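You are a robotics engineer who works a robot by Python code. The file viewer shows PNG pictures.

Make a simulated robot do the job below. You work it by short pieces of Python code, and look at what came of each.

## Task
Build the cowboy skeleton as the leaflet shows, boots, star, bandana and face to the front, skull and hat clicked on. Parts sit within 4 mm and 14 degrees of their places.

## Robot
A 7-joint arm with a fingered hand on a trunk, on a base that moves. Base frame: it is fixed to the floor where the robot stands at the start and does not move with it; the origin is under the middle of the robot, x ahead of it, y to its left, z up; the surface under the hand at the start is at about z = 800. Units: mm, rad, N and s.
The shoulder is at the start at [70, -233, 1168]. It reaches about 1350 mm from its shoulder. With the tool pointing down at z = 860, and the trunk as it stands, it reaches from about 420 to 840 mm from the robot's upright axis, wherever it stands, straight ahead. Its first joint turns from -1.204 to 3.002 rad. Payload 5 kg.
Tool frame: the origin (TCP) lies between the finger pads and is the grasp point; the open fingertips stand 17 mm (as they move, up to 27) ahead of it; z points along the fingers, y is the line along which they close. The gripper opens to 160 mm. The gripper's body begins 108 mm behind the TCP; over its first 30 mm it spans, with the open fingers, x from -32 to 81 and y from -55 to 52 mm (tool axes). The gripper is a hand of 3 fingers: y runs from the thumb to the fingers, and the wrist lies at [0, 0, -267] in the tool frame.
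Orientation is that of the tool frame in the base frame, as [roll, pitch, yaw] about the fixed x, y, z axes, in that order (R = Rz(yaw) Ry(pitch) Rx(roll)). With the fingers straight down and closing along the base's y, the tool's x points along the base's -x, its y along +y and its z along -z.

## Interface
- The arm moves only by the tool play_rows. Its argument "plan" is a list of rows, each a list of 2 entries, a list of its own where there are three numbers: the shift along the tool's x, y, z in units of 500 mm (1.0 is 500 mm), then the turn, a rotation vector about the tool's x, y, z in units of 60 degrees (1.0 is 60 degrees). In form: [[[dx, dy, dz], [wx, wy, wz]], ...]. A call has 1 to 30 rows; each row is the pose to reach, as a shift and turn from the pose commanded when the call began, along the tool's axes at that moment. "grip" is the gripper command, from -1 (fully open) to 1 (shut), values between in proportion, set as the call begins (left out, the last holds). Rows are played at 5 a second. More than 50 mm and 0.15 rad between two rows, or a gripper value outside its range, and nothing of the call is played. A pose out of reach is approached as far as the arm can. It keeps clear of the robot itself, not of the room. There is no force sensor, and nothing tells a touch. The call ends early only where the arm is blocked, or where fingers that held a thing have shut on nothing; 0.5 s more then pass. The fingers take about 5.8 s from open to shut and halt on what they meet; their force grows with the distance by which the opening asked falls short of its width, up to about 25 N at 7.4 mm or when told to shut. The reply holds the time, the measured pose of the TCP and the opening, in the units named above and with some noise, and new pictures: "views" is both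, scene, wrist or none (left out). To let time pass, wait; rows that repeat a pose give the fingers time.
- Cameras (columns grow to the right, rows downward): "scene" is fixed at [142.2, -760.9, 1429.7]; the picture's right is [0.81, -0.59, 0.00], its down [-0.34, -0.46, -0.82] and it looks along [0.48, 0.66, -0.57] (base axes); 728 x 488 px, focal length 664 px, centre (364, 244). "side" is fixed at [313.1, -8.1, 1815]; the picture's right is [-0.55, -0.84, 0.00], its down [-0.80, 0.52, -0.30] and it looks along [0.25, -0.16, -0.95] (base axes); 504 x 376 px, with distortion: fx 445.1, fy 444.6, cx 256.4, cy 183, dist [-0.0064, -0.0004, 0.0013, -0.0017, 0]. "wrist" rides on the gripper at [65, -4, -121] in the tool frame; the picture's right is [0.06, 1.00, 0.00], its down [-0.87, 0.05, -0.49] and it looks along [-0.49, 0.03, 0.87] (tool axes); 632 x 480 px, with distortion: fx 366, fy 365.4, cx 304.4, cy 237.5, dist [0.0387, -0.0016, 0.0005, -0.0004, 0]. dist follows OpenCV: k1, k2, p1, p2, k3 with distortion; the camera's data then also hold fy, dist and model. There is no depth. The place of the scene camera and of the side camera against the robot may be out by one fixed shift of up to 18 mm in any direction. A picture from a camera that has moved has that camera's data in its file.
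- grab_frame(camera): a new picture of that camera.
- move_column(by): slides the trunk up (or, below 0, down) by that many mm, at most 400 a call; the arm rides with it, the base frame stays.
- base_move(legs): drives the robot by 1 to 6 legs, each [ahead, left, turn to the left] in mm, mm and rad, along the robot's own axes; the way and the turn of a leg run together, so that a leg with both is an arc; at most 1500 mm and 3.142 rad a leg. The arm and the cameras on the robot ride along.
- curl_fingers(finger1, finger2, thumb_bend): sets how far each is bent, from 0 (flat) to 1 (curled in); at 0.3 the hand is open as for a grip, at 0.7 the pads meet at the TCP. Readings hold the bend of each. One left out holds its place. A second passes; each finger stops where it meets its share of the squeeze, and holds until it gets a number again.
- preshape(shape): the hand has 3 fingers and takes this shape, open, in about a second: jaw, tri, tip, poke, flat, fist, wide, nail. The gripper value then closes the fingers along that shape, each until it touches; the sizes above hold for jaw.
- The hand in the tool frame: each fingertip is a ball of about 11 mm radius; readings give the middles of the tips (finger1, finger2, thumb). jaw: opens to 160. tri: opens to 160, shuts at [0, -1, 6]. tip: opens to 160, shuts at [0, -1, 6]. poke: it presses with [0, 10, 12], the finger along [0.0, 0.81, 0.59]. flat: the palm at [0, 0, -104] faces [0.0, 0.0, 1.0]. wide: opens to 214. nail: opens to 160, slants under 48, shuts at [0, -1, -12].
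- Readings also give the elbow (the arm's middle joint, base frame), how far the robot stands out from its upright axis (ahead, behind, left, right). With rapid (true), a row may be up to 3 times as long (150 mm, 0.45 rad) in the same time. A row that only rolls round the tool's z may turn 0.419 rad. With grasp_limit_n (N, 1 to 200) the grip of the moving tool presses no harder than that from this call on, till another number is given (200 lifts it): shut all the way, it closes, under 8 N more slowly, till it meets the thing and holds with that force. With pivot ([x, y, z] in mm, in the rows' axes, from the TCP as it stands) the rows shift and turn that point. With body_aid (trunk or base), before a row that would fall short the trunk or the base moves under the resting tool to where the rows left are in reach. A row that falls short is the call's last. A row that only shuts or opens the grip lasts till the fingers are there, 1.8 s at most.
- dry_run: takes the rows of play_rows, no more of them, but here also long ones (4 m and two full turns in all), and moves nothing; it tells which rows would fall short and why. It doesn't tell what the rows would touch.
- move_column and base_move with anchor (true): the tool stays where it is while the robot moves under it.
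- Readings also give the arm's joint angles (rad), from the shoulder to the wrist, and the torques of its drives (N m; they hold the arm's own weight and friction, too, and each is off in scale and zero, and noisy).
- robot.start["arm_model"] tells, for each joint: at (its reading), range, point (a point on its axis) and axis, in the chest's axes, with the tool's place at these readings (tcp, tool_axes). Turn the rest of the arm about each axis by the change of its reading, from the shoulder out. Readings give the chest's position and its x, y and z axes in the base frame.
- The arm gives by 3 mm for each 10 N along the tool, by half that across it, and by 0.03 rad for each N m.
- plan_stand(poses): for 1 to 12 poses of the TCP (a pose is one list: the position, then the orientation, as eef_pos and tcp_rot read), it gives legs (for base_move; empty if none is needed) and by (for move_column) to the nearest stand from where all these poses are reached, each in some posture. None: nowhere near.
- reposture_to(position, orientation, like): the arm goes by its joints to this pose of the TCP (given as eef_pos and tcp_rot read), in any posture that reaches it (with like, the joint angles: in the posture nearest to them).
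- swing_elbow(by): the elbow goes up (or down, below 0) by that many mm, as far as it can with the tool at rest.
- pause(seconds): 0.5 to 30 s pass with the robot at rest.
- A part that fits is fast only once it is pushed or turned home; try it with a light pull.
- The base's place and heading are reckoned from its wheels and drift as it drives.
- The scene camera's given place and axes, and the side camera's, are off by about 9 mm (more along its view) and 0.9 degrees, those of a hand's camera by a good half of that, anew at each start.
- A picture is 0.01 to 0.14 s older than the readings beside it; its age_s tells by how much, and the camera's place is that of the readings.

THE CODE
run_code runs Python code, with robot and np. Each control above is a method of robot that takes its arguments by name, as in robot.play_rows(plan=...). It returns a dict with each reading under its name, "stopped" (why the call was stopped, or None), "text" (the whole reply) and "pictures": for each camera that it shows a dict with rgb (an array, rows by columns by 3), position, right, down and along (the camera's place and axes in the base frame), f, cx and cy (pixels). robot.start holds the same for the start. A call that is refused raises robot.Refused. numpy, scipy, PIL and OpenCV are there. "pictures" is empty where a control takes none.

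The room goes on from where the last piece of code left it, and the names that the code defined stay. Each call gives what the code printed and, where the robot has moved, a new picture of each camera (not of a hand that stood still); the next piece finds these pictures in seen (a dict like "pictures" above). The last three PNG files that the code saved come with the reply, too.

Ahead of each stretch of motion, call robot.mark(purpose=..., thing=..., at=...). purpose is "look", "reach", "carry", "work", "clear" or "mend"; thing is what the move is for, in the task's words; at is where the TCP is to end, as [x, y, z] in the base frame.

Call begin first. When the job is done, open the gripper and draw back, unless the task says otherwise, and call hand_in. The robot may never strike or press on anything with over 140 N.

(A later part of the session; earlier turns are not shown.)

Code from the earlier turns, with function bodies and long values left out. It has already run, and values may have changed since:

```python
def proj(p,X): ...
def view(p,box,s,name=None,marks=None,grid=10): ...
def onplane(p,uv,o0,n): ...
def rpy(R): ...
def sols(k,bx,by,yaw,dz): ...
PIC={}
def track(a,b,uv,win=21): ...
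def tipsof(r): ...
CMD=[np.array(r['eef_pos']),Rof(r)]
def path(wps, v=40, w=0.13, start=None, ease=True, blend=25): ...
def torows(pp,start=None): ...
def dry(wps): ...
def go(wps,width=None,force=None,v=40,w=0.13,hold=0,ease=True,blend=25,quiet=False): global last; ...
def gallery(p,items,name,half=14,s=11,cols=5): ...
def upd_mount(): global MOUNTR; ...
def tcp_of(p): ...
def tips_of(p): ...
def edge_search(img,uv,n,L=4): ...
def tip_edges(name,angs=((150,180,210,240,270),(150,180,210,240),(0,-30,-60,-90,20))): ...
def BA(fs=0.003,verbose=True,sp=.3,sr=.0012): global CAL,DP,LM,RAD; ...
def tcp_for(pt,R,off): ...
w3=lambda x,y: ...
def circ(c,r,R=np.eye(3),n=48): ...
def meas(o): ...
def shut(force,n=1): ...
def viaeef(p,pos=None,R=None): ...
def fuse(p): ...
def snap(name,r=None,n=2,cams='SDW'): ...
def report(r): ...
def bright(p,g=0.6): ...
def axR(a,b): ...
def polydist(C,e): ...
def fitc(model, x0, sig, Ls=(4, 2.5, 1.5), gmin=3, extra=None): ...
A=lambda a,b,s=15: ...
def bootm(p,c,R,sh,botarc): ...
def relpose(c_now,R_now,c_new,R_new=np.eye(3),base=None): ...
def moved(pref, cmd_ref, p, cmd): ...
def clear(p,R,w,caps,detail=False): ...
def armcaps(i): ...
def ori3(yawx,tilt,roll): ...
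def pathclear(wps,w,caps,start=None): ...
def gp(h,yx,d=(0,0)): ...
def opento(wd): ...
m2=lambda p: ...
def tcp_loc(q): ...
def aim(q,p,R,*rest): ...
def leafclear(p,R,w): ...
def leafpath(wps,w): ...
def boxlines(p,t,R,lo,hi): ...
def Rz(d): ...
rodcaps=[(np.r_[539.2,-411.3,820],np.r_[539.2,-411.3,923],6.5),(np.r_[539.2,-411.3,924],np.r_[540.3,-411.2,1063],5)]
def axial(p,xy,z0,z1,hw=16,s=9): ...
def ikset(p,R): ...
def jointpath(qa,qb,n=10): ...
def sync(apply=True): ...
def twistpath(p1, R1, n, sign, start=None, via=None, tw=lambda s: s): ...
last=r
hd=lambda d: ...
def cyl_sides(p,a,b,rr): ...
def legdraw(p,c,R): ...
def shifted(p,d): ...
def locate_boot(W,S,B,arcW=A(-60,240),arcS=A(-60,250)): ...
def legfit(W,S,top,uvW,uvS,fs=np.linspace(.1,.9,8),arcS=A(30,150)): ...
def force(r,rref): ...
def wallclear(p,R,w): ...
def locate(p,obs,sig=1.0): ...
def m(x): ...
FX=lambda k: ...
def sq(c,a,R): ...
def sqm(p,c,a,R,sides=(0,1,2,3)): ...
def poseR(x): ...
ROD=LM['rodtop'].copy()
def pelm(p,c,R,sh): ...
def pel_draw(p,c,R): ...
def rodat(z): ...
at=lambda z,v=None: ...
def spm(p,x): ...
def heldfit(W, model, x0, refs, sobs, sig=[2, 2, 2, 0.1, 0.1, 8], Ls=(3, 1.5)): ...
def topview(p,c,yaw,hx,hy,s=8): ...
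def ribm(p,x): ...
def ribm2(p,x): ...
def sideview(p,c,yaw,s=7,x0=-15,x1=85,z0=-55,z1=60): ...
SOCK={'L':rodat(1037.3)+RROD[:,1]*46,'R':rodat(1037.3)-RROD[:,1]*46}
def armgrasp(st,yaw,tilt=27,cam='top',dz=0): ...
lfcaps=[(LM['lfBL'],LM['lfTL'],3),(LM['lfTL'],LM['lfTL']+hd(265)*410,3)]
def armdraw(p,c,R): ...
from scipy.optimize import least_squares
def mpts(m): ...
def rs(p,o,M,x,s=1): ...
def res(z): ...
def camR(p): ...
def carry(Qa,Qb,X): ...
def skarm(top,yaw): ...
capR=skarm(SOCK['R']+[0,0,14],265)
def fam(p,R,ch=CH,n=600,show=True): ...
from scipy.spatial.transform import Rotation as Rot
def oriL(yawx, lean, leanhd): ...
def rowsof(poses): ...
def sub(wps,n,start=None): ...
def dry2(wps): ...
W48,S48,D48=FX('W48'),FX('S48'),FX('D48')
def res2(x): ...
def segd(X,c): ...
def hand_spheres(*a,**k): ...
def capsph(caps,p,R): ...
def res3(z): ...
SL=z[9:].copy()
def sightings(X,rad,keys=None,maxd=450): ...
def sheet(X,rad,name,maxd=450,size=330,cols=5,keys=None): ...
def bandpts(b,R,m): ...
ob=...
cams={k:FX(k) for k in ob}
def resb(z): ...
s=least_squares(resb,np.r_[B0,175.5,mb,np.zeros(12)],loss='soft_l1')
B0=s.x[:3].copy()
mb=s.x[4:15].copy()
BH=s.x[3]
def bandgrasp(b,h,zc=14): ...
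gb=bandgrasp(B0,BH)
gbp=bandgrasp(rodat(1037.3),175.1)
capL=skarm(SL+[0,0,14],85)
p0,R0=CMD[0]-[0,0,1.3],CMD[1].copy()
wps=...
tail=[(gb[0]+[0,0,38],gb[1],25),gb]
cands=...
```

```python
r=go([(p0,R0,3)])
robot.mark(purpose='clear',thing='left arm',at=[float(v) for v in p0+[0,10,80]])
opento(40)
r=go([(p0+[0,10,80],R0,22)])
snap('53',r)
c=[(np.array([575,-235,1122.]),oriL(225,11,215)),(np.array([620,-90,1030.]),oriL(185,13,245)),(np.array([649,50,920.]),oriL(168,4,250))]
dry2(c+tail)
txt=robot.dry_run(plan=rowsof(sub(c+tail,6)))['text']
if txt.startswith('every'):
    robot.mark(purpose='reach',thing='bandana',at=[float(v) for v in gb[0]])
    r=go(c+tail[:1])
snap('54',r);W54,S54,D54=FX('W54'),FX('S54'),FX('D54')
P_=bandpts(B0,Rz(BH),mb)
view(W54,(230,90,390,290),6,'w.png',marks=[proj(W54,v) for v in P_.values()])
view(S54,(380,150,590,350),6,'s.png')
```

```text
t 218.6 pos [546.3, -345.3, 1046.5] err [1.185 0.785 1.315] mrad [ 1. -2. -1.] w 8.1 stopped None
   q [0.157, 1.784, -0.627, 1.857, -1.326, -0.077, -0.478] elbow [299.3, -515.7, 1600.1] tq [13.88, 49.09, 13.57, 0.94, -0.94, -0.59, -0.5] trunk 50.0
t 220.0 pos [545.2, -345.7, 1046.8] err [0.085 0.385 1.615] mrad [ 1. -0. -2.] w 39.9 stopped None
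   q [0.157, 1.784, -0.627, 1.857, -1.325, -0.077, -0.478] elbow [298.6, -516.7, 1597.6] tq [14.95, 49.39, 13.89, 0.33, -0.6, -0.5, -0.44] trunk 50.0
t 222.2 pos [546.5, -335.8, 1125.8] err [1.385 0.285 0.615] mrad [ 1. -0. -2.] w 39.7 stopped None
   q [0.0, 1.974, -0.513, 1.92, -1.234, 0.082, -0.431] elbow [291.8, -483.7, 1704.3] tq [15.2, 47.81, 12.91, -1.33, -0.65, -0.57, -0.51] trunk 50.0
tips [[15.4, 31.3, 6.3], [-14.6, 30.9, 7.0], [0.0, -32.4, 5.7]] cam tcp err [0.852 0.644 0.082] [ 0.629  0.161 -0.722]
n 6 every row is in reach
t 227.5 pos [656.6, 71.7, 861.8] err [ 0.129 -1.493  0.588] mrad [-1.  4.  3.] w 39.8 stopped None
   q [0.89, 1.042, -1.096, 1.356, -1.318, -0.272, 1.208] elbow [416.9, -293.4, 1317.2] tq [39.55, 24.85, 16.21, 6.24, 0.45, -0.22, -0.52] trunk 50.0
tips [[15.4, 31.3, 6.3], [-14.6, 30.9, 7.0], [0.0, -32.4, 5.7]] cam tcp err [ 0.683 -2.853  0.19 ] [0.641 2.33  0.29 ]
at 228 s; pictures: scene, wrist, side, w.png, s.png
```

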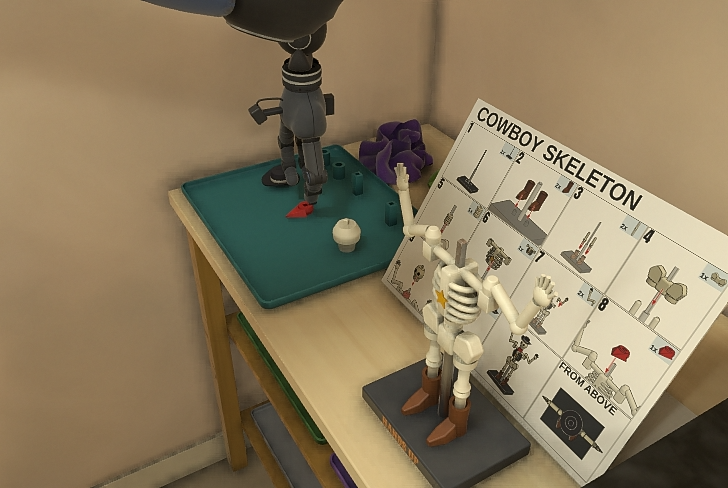

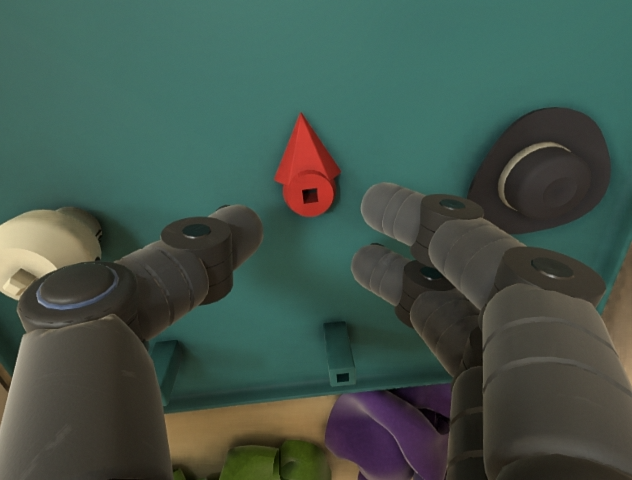

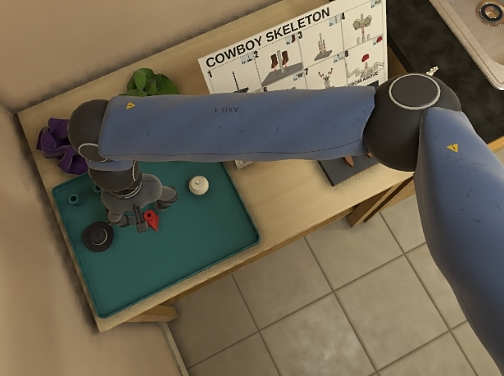

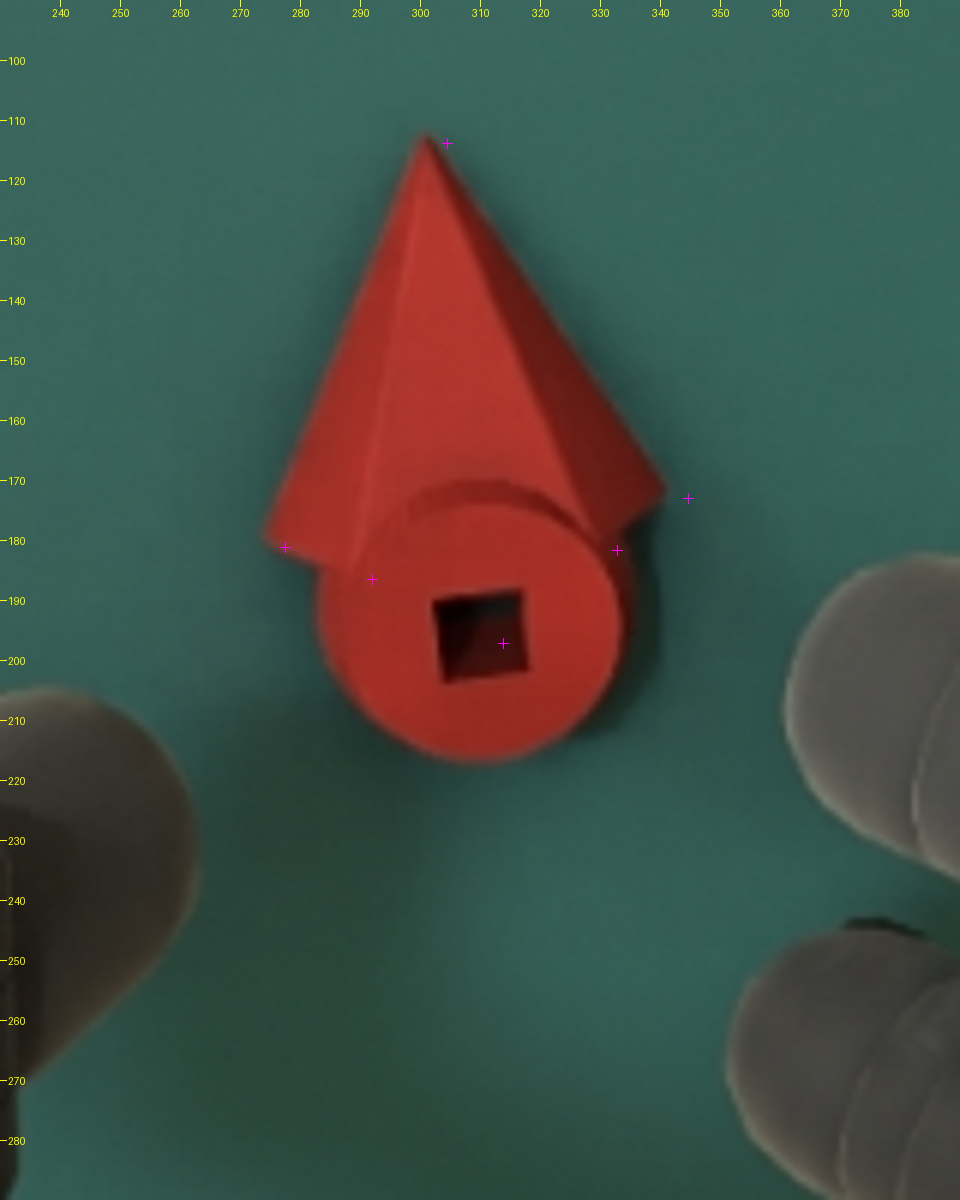

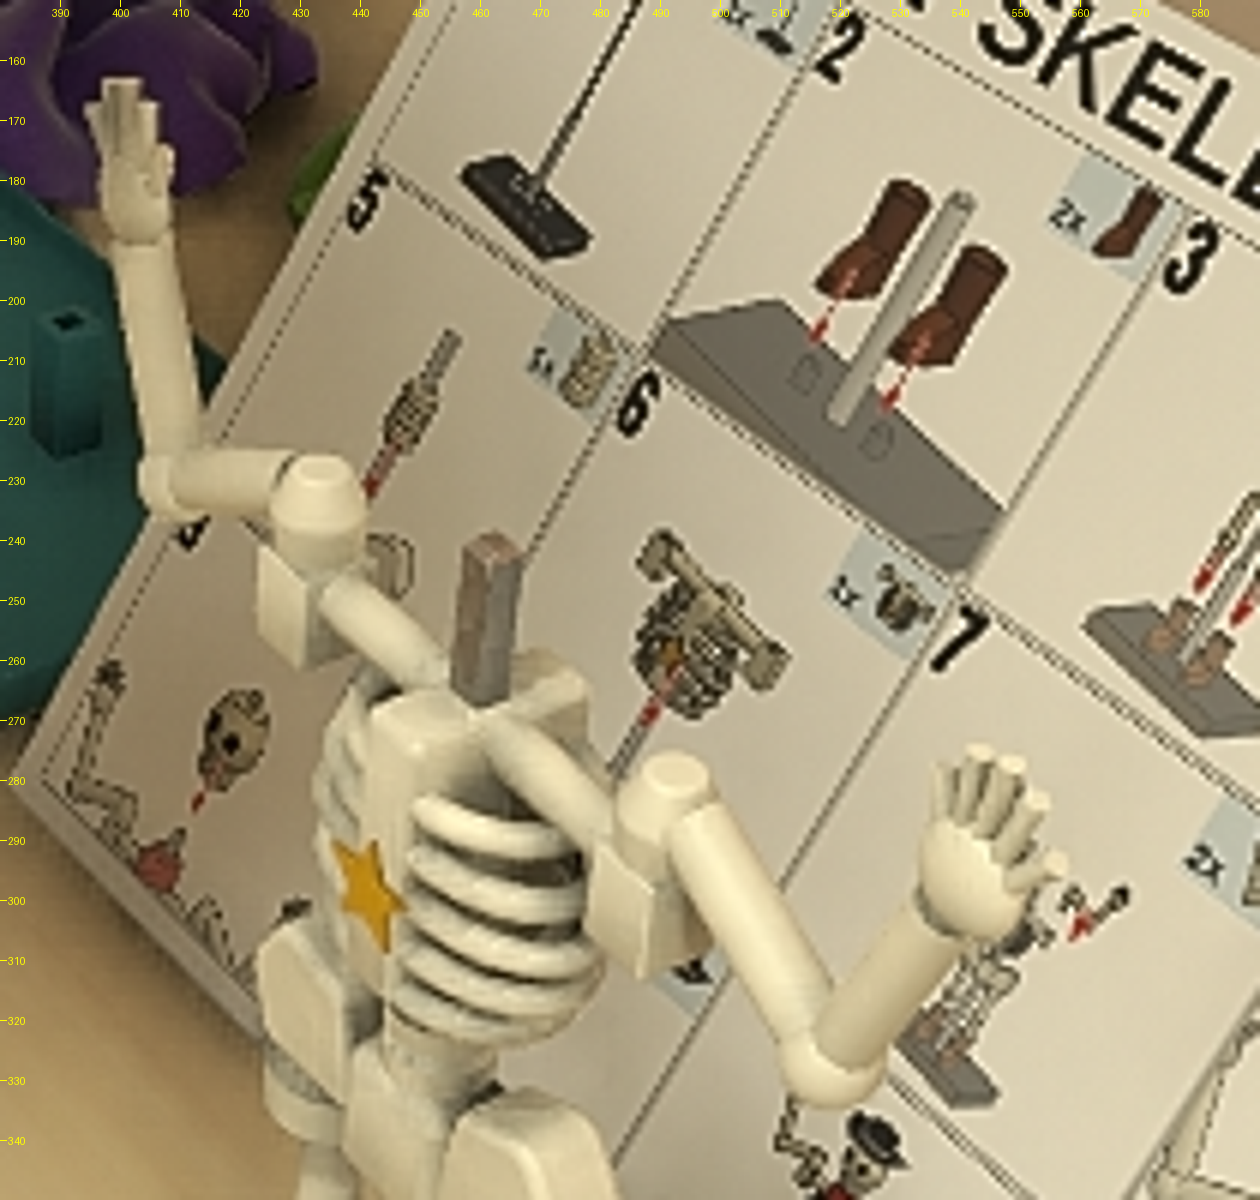

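```python
o54=dict(hole=(310.1,195.8),tip=(301,111.7),cl=(273.5,180),cr=(341.3,171.5),ul=(288.8,185),ur=(329.5,180))
Q54=locate(W54,[(P_[k],v) for k,v in o54.items()])
print(tcp_loc(Q54),CMD[0])
gb=bandgrasp(B0,BH,13.7)
t=aim(Q54,gb[0],gb[1]);print(t[0],gb[0])
assert np.linalg.norm(t[0]-gb[0])<3
r0=last
r=go([(t[0],t[1],14)]);print(force(r,r0))
r=shut(8)
snap('55',r);W55,S55,D55=FX('W55'),FX('S55'),FX('D55')
view(W55,(220,100,400,310),5,'w.png',marks=[proj(W55,v) for v in P_.values()])
view(S55,(265,160,345,235),12,'s.png',marks=[proj(S55,v) for v in P_.values()])
```

```text
locate [ 1.41   1.642 -0.342] [ 0.237 -0.051 -0.268  0.175  0.519 -0.292  0.237  0.073 -0.466  0.02  -0.123  0.086]
(array([658.285,  72.664, 861.258]), array([[-0.965,  0.262,  0.01 ],
       [ 0.262,  0.964,  0.05 ],
       [ 0.003,  0.051, -0.999]])) [656.471  73.193 861.212]
[654.658  73.722 822.866] [656.471  73.193 822.912]
t 228.6 pos [655.5, 71.7, 825.0] err [ 0.842 -2.022  2.134] mrad [-4.  7.  4.] w 40.0 stopped None
   q [0.859, 1.014, -1.105, 1.309, -1.269, -0.283, 1.173] elbow [409.6, -280.4, 1298.4] tq [36.68, 24.53, 13.33, 5.87, 0.52, -0.19, -0.51] trunk 50.0
[-0.208 -0.27   5.319]
t 230.4 pos [655.7, 71.7, 824.6] err [ 1.042 -2.022  1.734] mrad [-3.  2.  2.] w 16.5 stopped None
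   q [0.859, 1.016, -1.105, 1.311, -1.265, -0.286, 1.175] elbow [409.6, -280.4, 1298.4] tq [36.07, 23.77, 13.89, 6.89, 1.2, 0.17, -0.56] trunk 50.0
tips [[15.3, 18.3, 6.2], [-14.8, 13.9, 6.2], [0.2, -21.5, 4.1]] cam tcp err [ 0.993 -1.227  2.242] [-2.65   1.324 -0.51 ]
at 230 s; pictures: scene, wrist, side, w.png, s.png
```

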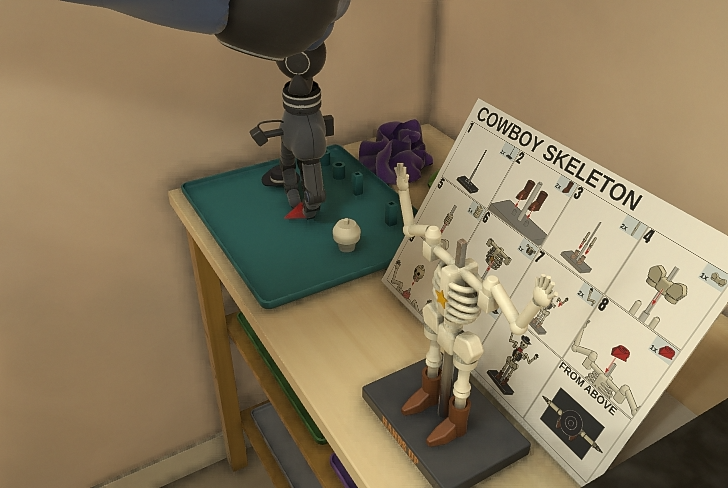

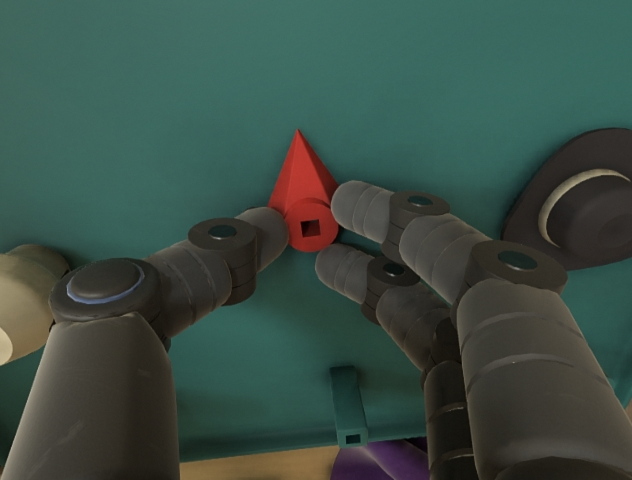

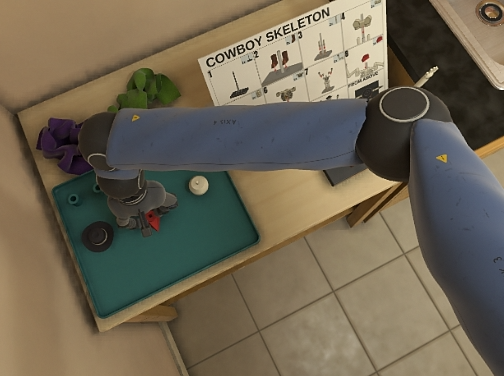

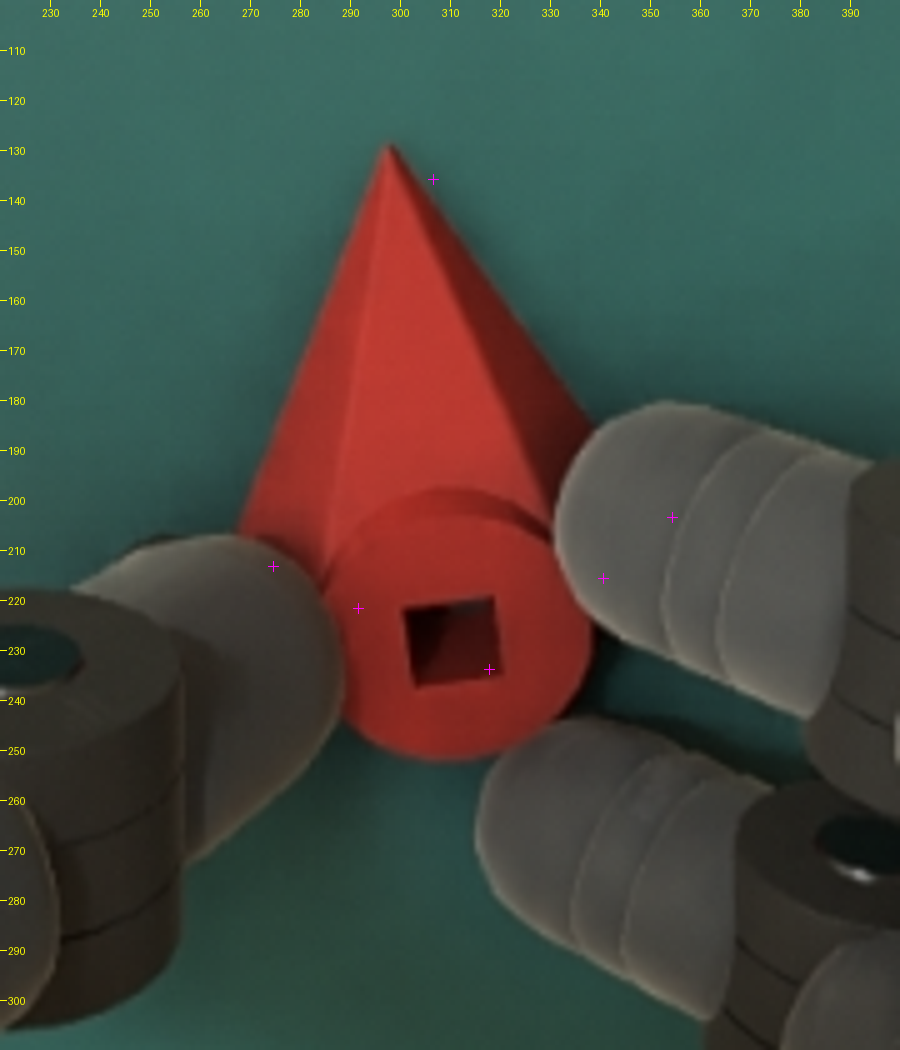

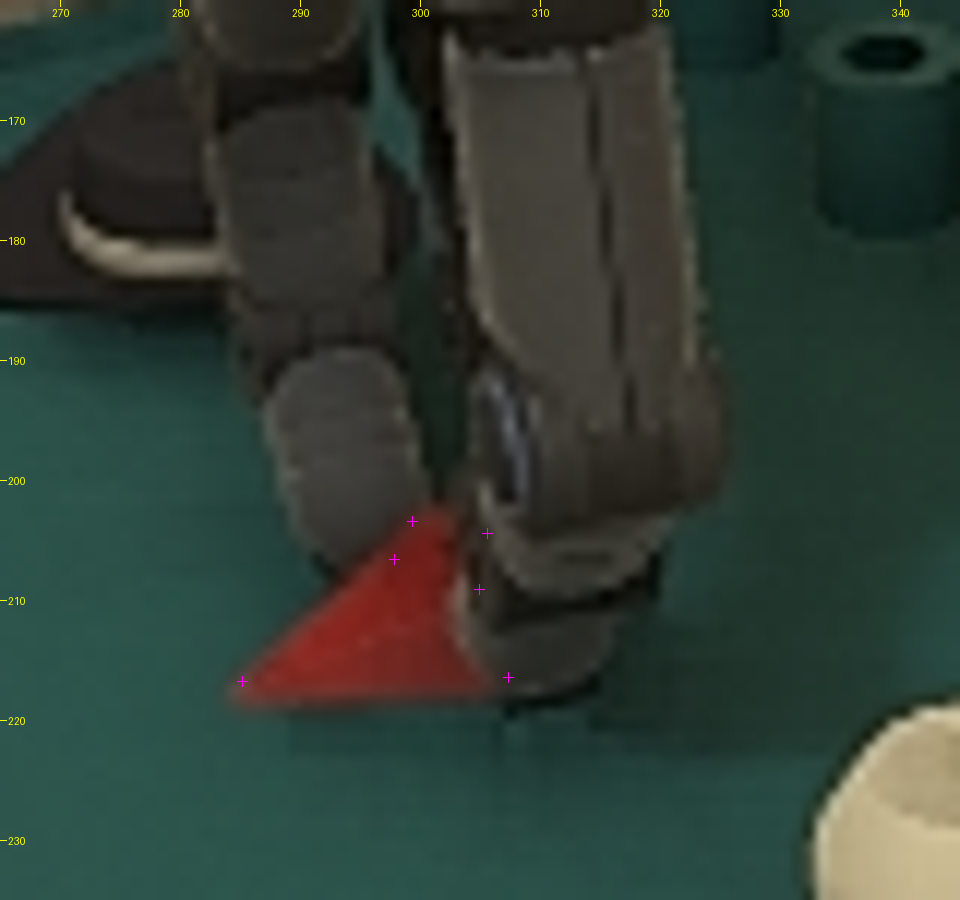

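```python
def bandpts2(b,R):
    P=bandpts(b,R,mb);H=mb[0]
    for n,(i,j) in dict(h1=(1,1),h2=(1,-1),h3=(-1,-1),h4=(-1,1)).items(): P[n]=b+R@np.array([3.85*i,3.85*j,H])
    return P
def bandmodel(p,b,R):
    P=bandpts2(b,R);L=[]
    for a,c in [('tip','cl'),('tip','cr'),('tip','ul'),('tip','ur'),('h1','h2'),('h2','h3'),('h3','h4'),('h4','h1')]:
        L+= [proj(p,P[a]+(P[c]-P[a])*u) for u in np.linspace(0,1,6 if a=='tip' else 2)]
    L+=[proj(p,v) for v in circ(P['hole'],12.1,R,n=20)]
    return L
def lined(p,A_,B_,uv):
    a,b=proj(p,A_),proj(p,B_);d=(b-a)/np.linalg.norm(b-a);return float((np.array(uv)-a)@[-d[1],d[0]])
def circd(p,c,r_,R,uv):
    X=onplane(p,uv,c,R[:,2]);return (np.linalg.norm(X-c)-r_)*366/np.linalg.norm(c-p['position'])
def bandres(p,x,o):
    R=poseR(x);P=bandpts2(x[:3],R);r=[]
    for k,v in o.items():
        if k in P: r+=list((proj(p,P[k])-v)/.5)
        elif k=='rim': r+=[circd(p,P['hole'],12.1,R,uv)/.5 for uv in v]
        else: r+=[lined(p,P['tip'],P[k[2:]],uv)/.5 for uv in v]
    return r
o55=dict(h1=(300.3,221.5),h2=(318.8,219),h3=(321,235),h4=(303,237.6),tip=(297.8,128),rim=[(310,252.3),(338.7,227),(309,202.7),(292,246),(331,243)],e_cl=[(267.4,205)],e_cr=[(338.8,185)],e_ul=[(285.5,210)],e_ur=[(330,203)])
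Q55=moved(Q54,W54['cmd'],PIC['W55'],CMD)
s=least_squares(lambda x:bandres(W55,x,o55)+list(x[3:5]/.05),np.r_[B0,0,0,BH]);x=s.x;print(x,np.round(s.fun,1))
pt,Rt=tcp_loc(W55);Rb=poseR(x)
for f in last['fingertips']: 
    v=Rb.T@(pt+Rt@np.array(f)-x[:3]);print(v,np.hypot(*v[:2]),np.degrees(np.arctan2(v[1],v[0])))
```

```text
[653.097  73.249 804.667  -0.022   0.001 174.997] [ 1.1  0.3 -0.1  0.5 -1.1 -0.5 -0.1 -0.9 -0.2  0.1  0.7  0.1  0.2 -0.9 -0.8  0.6 -0.3 -1.2  1.4 -0.4  0. ]
[  9.019 -19.771  15.327] 21.731286807709875 -65.47964186856632
[-19.805 -10.056  14.923] 22.21202013581123 -153.08029198014873
[ 1.312 22.138 14.536] 22.177241435224982 86.60928897149624
at 230 s; pictures: none, as the robot has not moved
```

```python
offB=Rt.T@(x[:3]-pt);RtB=Rt.T@Rb;print(offB)
def bandpose(b,h=175.1):
    R=Rz(h)@RtB.T;return (b-R@offB,R)
Pb=bandpts2(x[:3],Rb)
EXTRA=capsph([(Pb['tip'],Pb['cl'],2),(Pb['tip'],Pb['cr'],2)]+[(v,v+[0,0,5],4) for v in circ(x[:3]+[0,0,4],10.5,n=8)],pt,Rt)
hov=bandpose(ROD+[0,0,14]);endb=bandpose(rodat(1039))
p0,R0=CMD[0].copy(),CMD[1].copy()
Rl=Rot.from_rotvec(np.cross([0,0,1.],hd(250))*np.radians(7)).as_matrix()@R0
cw=[(p0+[0,-8,75],R0,22),(np.array([645,-150,1030.]),Rl),(np.array([632,-330,1105.]),Rl),(hov[0]+[25,5,14],hov[1],25),(hov[0],hov[1],12)]
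print(pathclear(cw,18,capL+capR),pathclear(cw,18,rodcaps),pathclear(cw,18,lfcaps))
dry2(cw+[endb])
```

```text
[ 2.836 -0.579 20.178]
(30.7, 2, array([42.026, -7.657, 19.006,  2.   ]), array([ 623.295, -340.527, 1106.309])) (14.7, 1, array([-5.657, -6.558, 15.894,  4.   ]), array([ 542.748, -412.702, 1100.659])) (85.6, 0, array([-15.   ,  19.491,   5.661,  10.7  ]), array([ 644.769, -153.196, 1031.332]))
n 5 every row is in reach
at 230 s; pictures: scene, wrist, side
```

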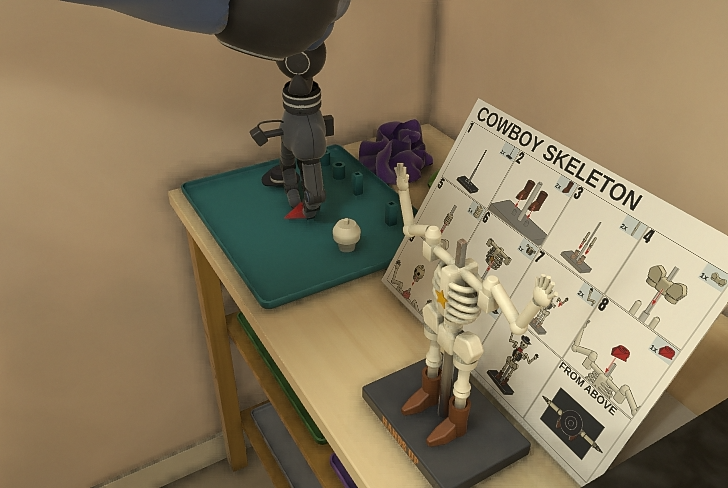

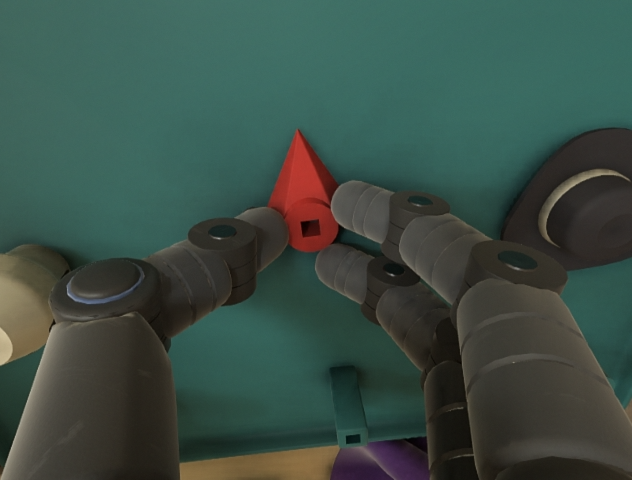

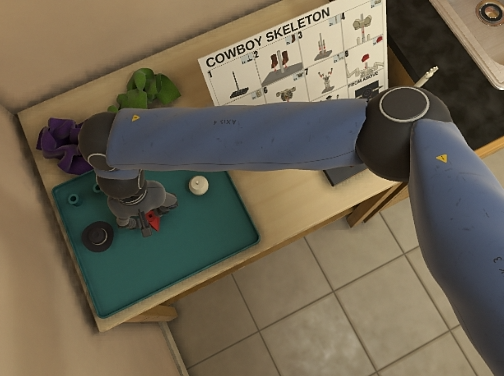

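```python
robot.mark(purpose='carry',thing='bandana',at=[float(v) for v in endb[0]])
r=go([(p0+[0,0,14],R0,7)])
snap('56',r);W56,S56,D56=FX('W56'),FX('S56'),FX('D56')
view(W56,(220,100,400,310),5,'w.png',marks=[o55[k] for k in ['h1','h2','h3','h4','tip']]+o55['rim'])
view(S56,(265,160,345,235),12,'s.png')
```

```text
t 231.2 pos [653.9, 72.2, 836.8] err [-0.758 -1.522 -0.066] mrad [3. 2. 3.] w 15.6 stopped None
   q [0.864, 1.028, -1.098, 1.335, -1.279, -0.284, 1.189] elbow [412.1, -288.9, 1306.0] tq [39.62, 25.59, 15.64, 6.36, 0.54, -0.13, -0.55] trunk 50.0
tips [[15.2, 19.1, 6.1], [-15.2, 13.4, 4.9], [0.2, -20.6, 3.6]] cam tcp err [ 0.324 -2.556  0.175] [0.4   2.077 2.482]
at 231 s; pictures: scene, wrist, side, w.png, s.png
```

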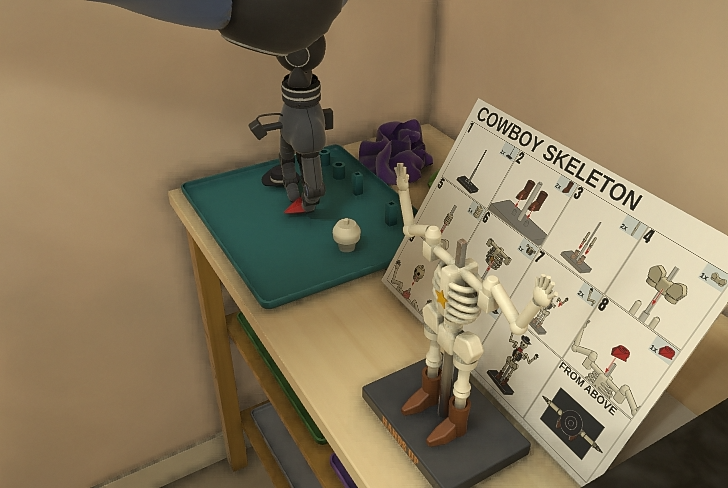

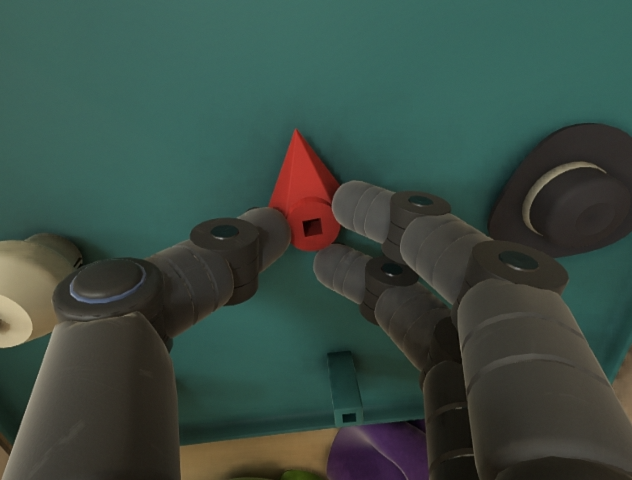

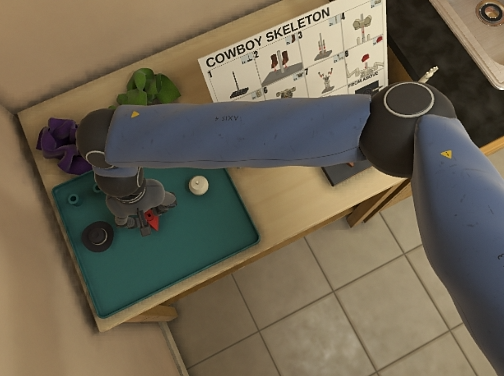

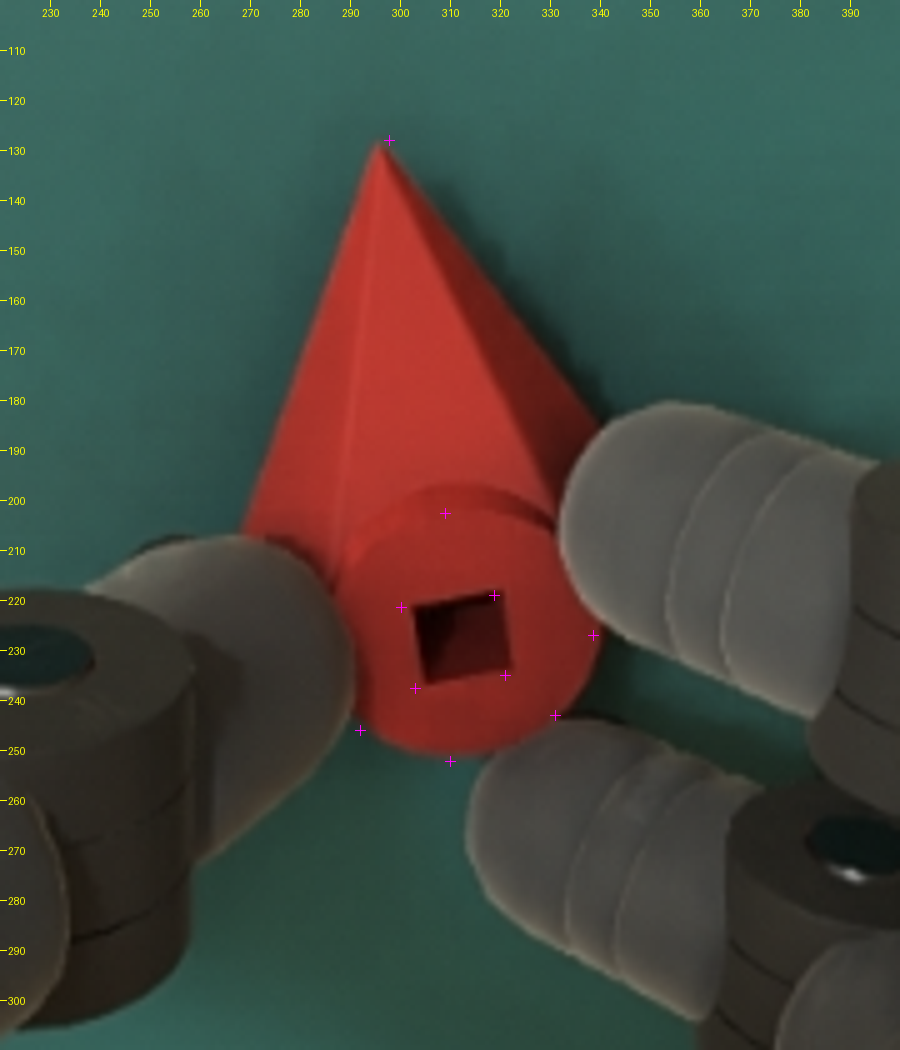

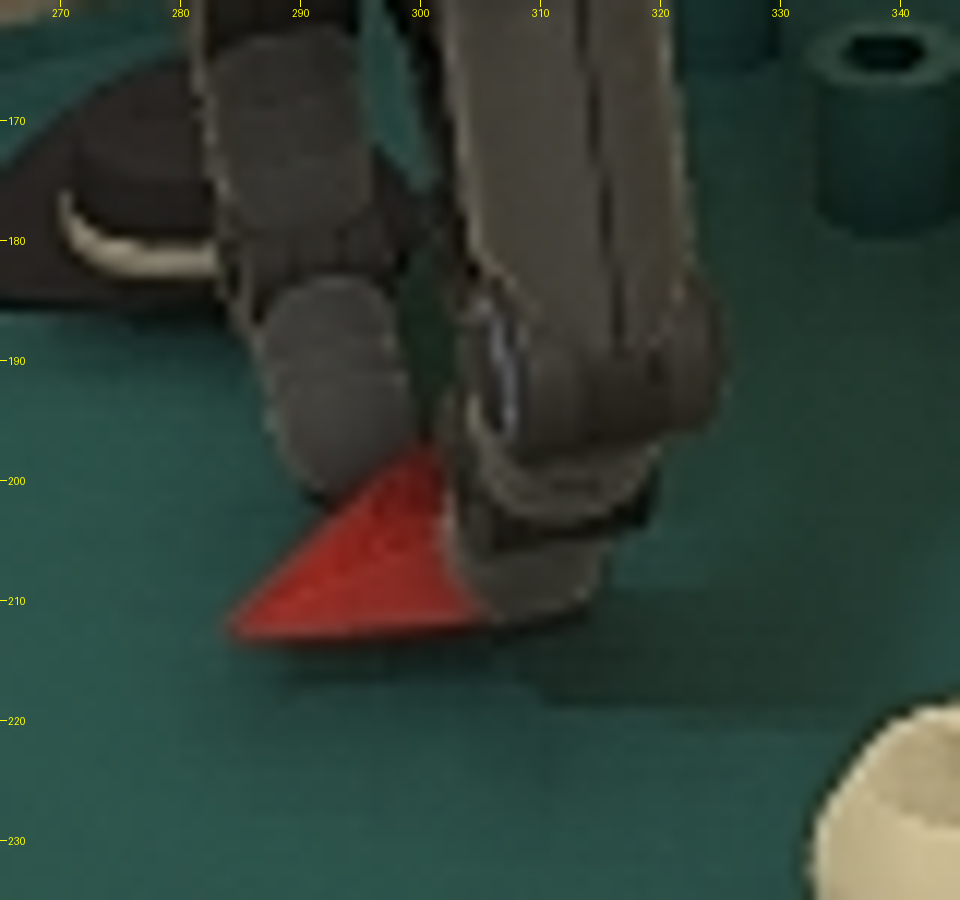

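```python
import time
def redstat(rgb):
    a=rgb[100:300,230:400].astype(float);m=np.clip((a[...,0]-a[...,1]-20)/40,0,1);yy,xx=np.mgrid[100:300,230:400]
    return np.round([m.sum(),(m*xx).sum()/m.sum(),(m*yy).sum()/m.sum()],2)
print(redstat(W55['rgb']),redstat(W56['rgb']),redstat(seen['wrist']['rgb']))
time.sleep(1.5)
g=robot.grab_frame(camera='wrist');print(g.get('time'),redstat(g['pictures']['wrist']['rgb']),g.get('grip_width'))
```

```text
[5007.75  304.87  197.27] [5030.4   305.55  196.01] [4993.8   305.5   195.92]
None [5021.6   305.54  195.99] None
at 231 s; pictures: none, as the robot has not moved
```

```python
o56=dict(h1=(302.3,221),h2=(320.6,217.7),h3=(322.9,233.7),h4=(305,237),tip=(295.5,127.5),rim=[(311,251.5),(340.3,227),(311,201.8),(293,244)],e_cl=[(268.3,205)],e_cr=[(340,185)],e_ul=[(287,210)],e_ur=[(331.3,202)])
s=least_squares(lambda x:bandres(W56,x,o56)+list(x[3:5]/.08),np.r_[B0+[0,0,12],0,0,BH]);x=s.x;print(x,np.round(s.fun,1))
pt,Rt=tcp_loc(W56);Rb=poseR(x);offB=Rt.T@(x[:3]-pt);RtB=Rt.T@Rb;print(offB)
hov=bandpose(ROD+[0,0,14])
cw[3]=(hov[0]+[25,5,14],hov[1],25);cw[4]=(hov[0],hov[1],12)
print(pathclear(cw,18,capL+capR)[0],pathclear(cw,18,rodcaps)[0])
txt=robot.dry_run(plan=rowsof(sub(cw,6)))['text'];assert txt.startswith('every'),txt
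r0=go(cw,v=34)
snap('57',r0);W57,S57,D57=FX('W57'),FX('S57'),FX('D57')
print(redstat(W57['rgb']))
view(W57,(190,90,430,310),5,'w.png',marks=[o56[k] for k in ['h1','h2','h3','h4','tip']]+[proj(W57,ROD)])
view(S57,(400,180,520,300),9,'s.png')
view(D57,(330,60,430,150),10,'d.png')
```

```text
[651.646  73.362 816.603  -0.055   0.004 176.981] [ 0.7  0.3 -0.3  0.4 -0.5 -0.6  0.6 -0.9  0.1  0.4  0.7 -0.2  0.  -2.   0.8 -0.1 -1.6  1.5 -0.7  0. ]
[ 3.16  -0.213 20.331]
30.7 14.7
t 236.6 pos [545.0, -414.9, 1102.4] err [ 2.193 -0.911  1.698] mrad [ 0.  6. -0.] w 14.4 stopped None
   q [0.813, 1.995, -1.271, 1.803, -1.028, 0.255, 0.969] elbow [173.5, -600.8, 1640.9] tq [0.69, 36.4, 15.31, -1.04, 0.8, -0.06, -0.58] trunk 50.0
tips [[15.6, 17.8, 6.1], [-15.3, 13.4, 6.8], [0.2, -20.6, 3.6]] cam tcp err [ 2.158 -1.244  0.629] [-0.722  5.251  1.326]
[5503.02  305.22  191.34]
at 237 s; pictures: scene, wrist, side, w.png, s.png, d.png
```

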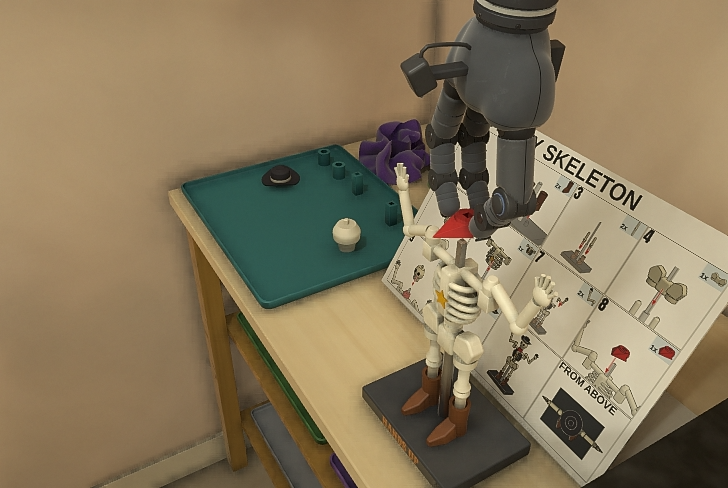

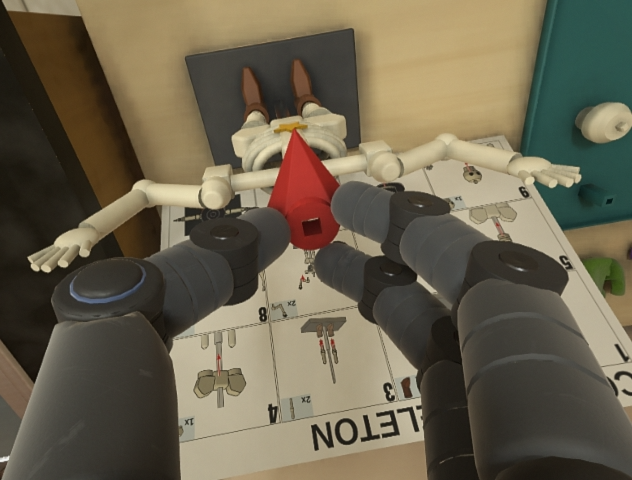

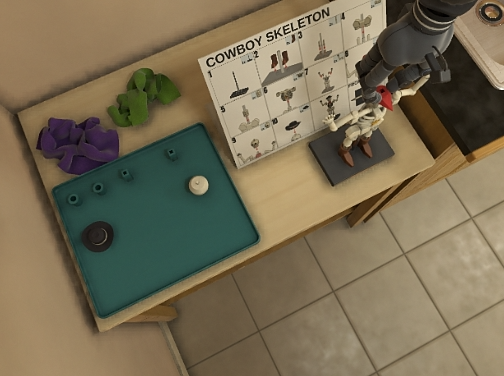

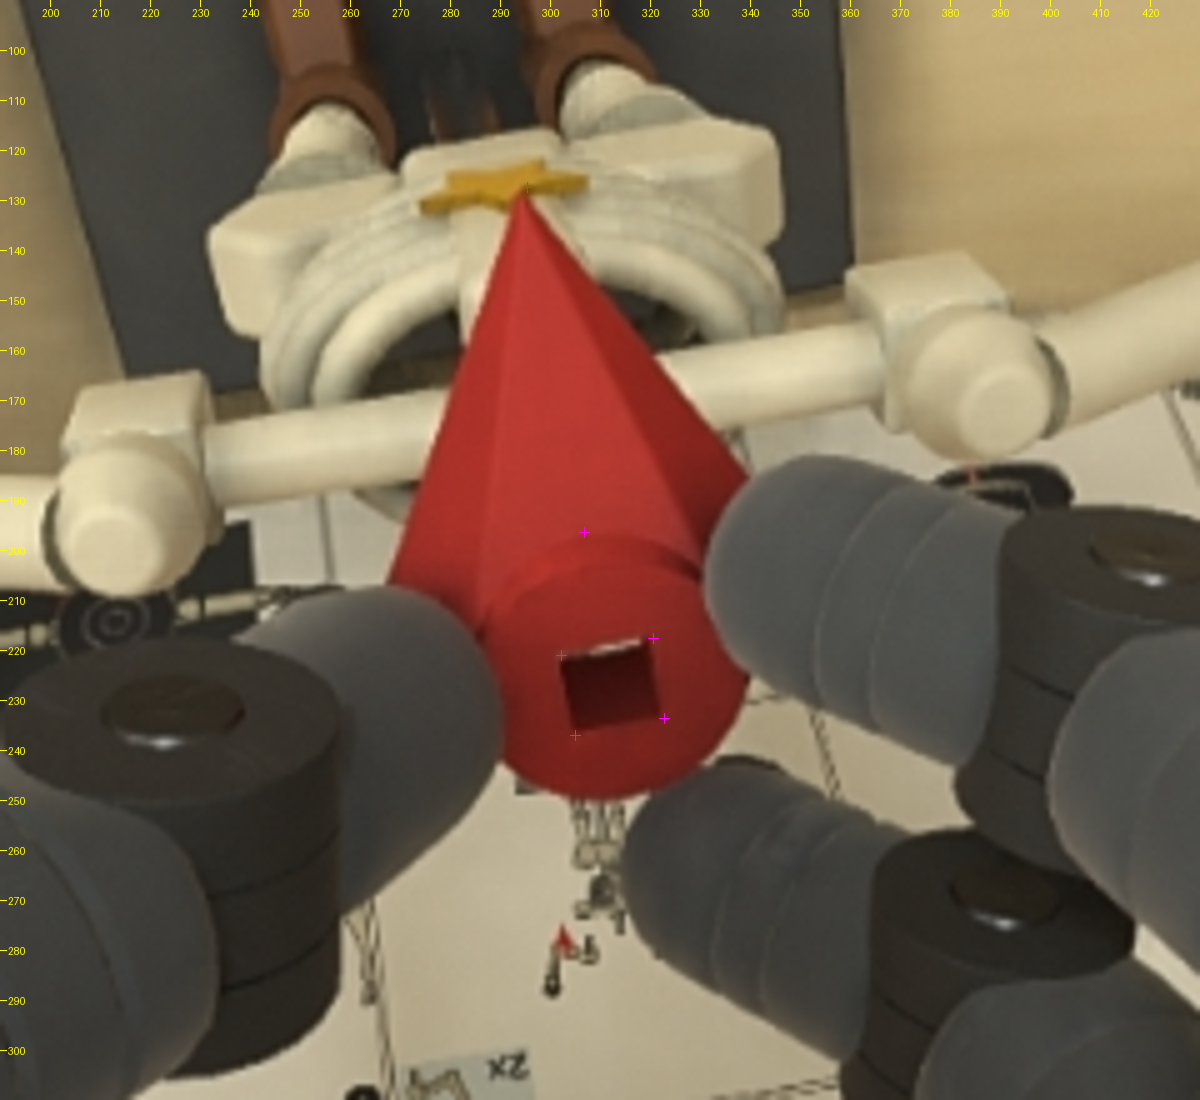

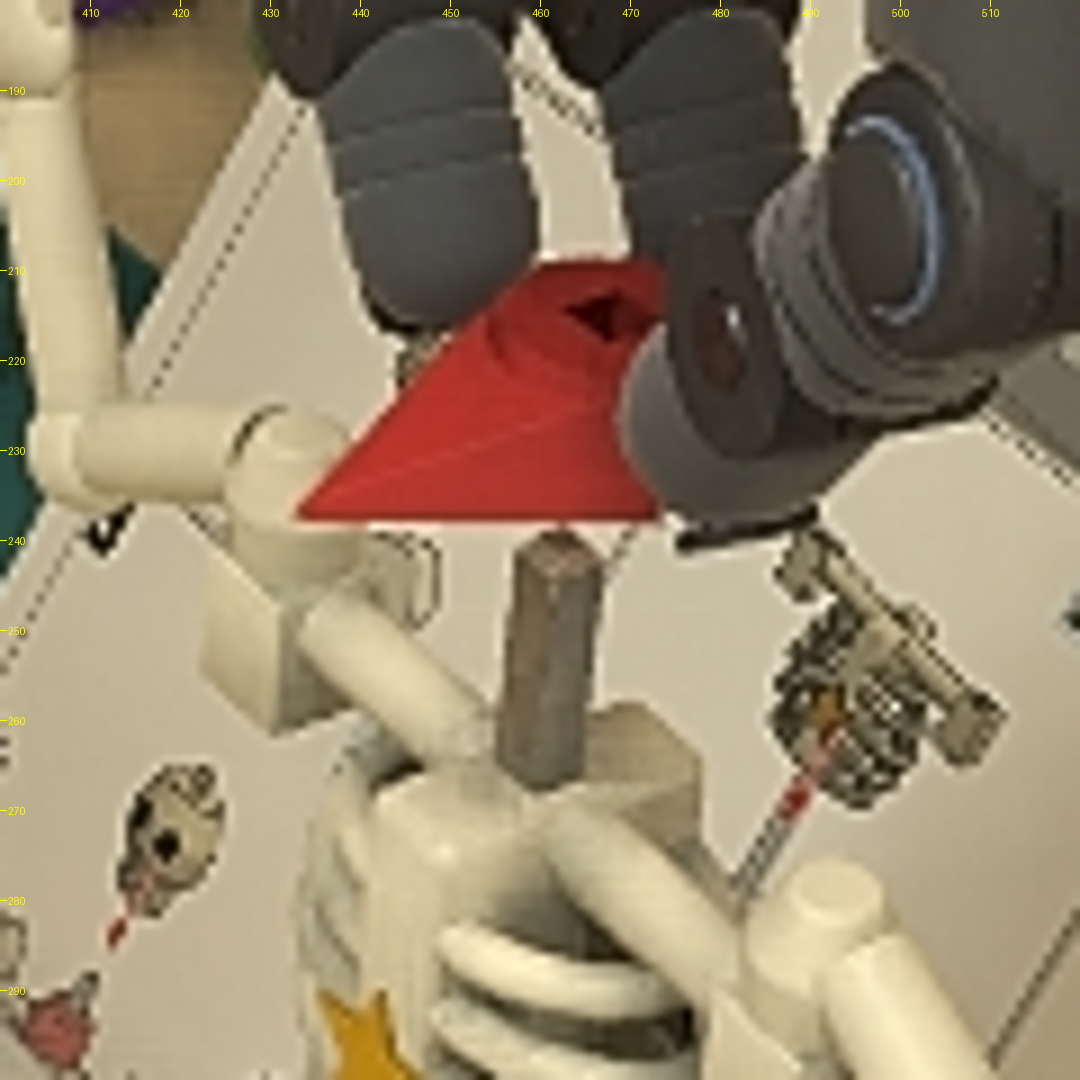

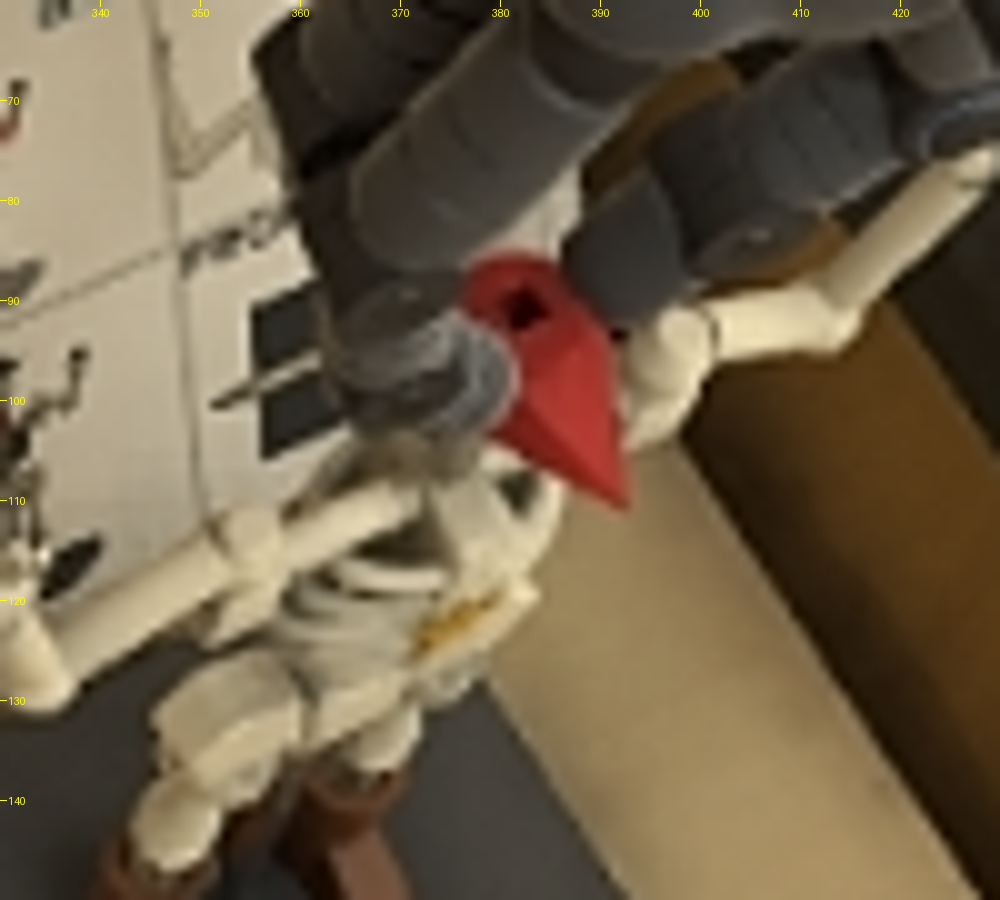

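```python
o57=dict(h1=(301.7,221),h2=(319.8,217.4),h3=(322.2,233.3),h4=(304.6,236.7),tip=(294.6,127.3),rim=[(310,250.3),(339.8,226),(311,201.8)],e_cl=[(267.3,206)],e_cr=[(340,185.5)],e_ur=[(330,200)])
P0=bandpts2(ROD+[0,0,14],Rz(175));print({k:np.round(proj(S57,v),1) for k,v in P0.items()})
s57=dict(h2=(462.5,214.5),h1=(467.8,218.2),h3=(468.3,212.3),tip=(432.7,237.4),e_cl=[(473,237.8)],e_ul=[(466,225.3)])
d57=dict(hole=(382.3,90.6),tip=(392.9,111.3))
def res4(z):
    x=z[:6];q=shifted(W57,z[6:9]);TL=z[9:12];TR=z[12:15]
    r=bandres(q,x,o57)+bandres(S57,x,s57)+bandres(D57,x,d57)+list(z[6:9]/1.5)
    r+=list((proj(q,TL)-[389.8,170.8])/.7)+list((proj(q,TR)-[213.5,200.5])/.7)+list((proj(S57,TL)-[433.3,228.7])/.4)+list((proj(S57,TR)-[492.5,278.6])/.4)
    r+=list((TL-SOCK['L']-[0,0,14.5])/1.5)+list((TR-SOCK['R']-[0,0,14.5])/1.5)+list(((TL+TR)/2-rodat(1052))/[.7,.7,1.5])
    return r
s=least_squares(res4,np.r_[ROD+[0,0,14],0,0,175,0,0,0,SOCK['L']+[0,0,14],SOCK['R']+[0,0,14]]);z=s.x
print(z[:3]-ROD,z[3:6],z[6:9],z[9:12],z[12:]);print(np.round(s.fun,1))
TL,TR=z[9:12].copy(),z[12:15].copy()
cC=z[:3].copy();RC=poseR(z[:6]);print(RC[:,2]);Q57=shifted(W57,z[6:9])
```

```text
{'hole': array([465.2, 216.6]), 'tip': array([429.3, 240.2]), 'cl': array([470.9, 239.5]), 'cr': array([446.5, 220.4]), 'ul': array([466.5, 225.7]), 'ur': array([452.2, 214.7]), 'h1': array([464.5, 219.7]), 'h2': array([459.3, 215.8]), 'h3': array([465.9, 213.5]), 'h4': array([471.1, 217.4])}
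[ 2.225 -0.908 15.   ] [  0.001   0.042 175.425] [ 0.801  0.446 -0.131] [ 544.938 -364.843 1052.727] [ 535.532 -457.997 1052.958]
[ 0.4  0.4 -0.2  0.9 -0.5 -0.6  0.  -0.9 -0.5  0.2 -0.5  0.2  0.4 -0.3  0.3  0.8 -0.3 -0.4 -0.4 -0.1  1.  -0.1 -0.8  0.4 -0.2  0.  -0.3  0.4 -0.4  0.3  0.5
  0.3 -0.1  0.   0.   0.6 -0.6 -0.3  0.3  0.6  0.   0.7  0.3  0.6 -0.4 -0.7  0.8  0.2 -0.4  0.6]
[ 0.042 -0.001  0.999]
at 237 s; pictures: none, as the robot has not moved
```

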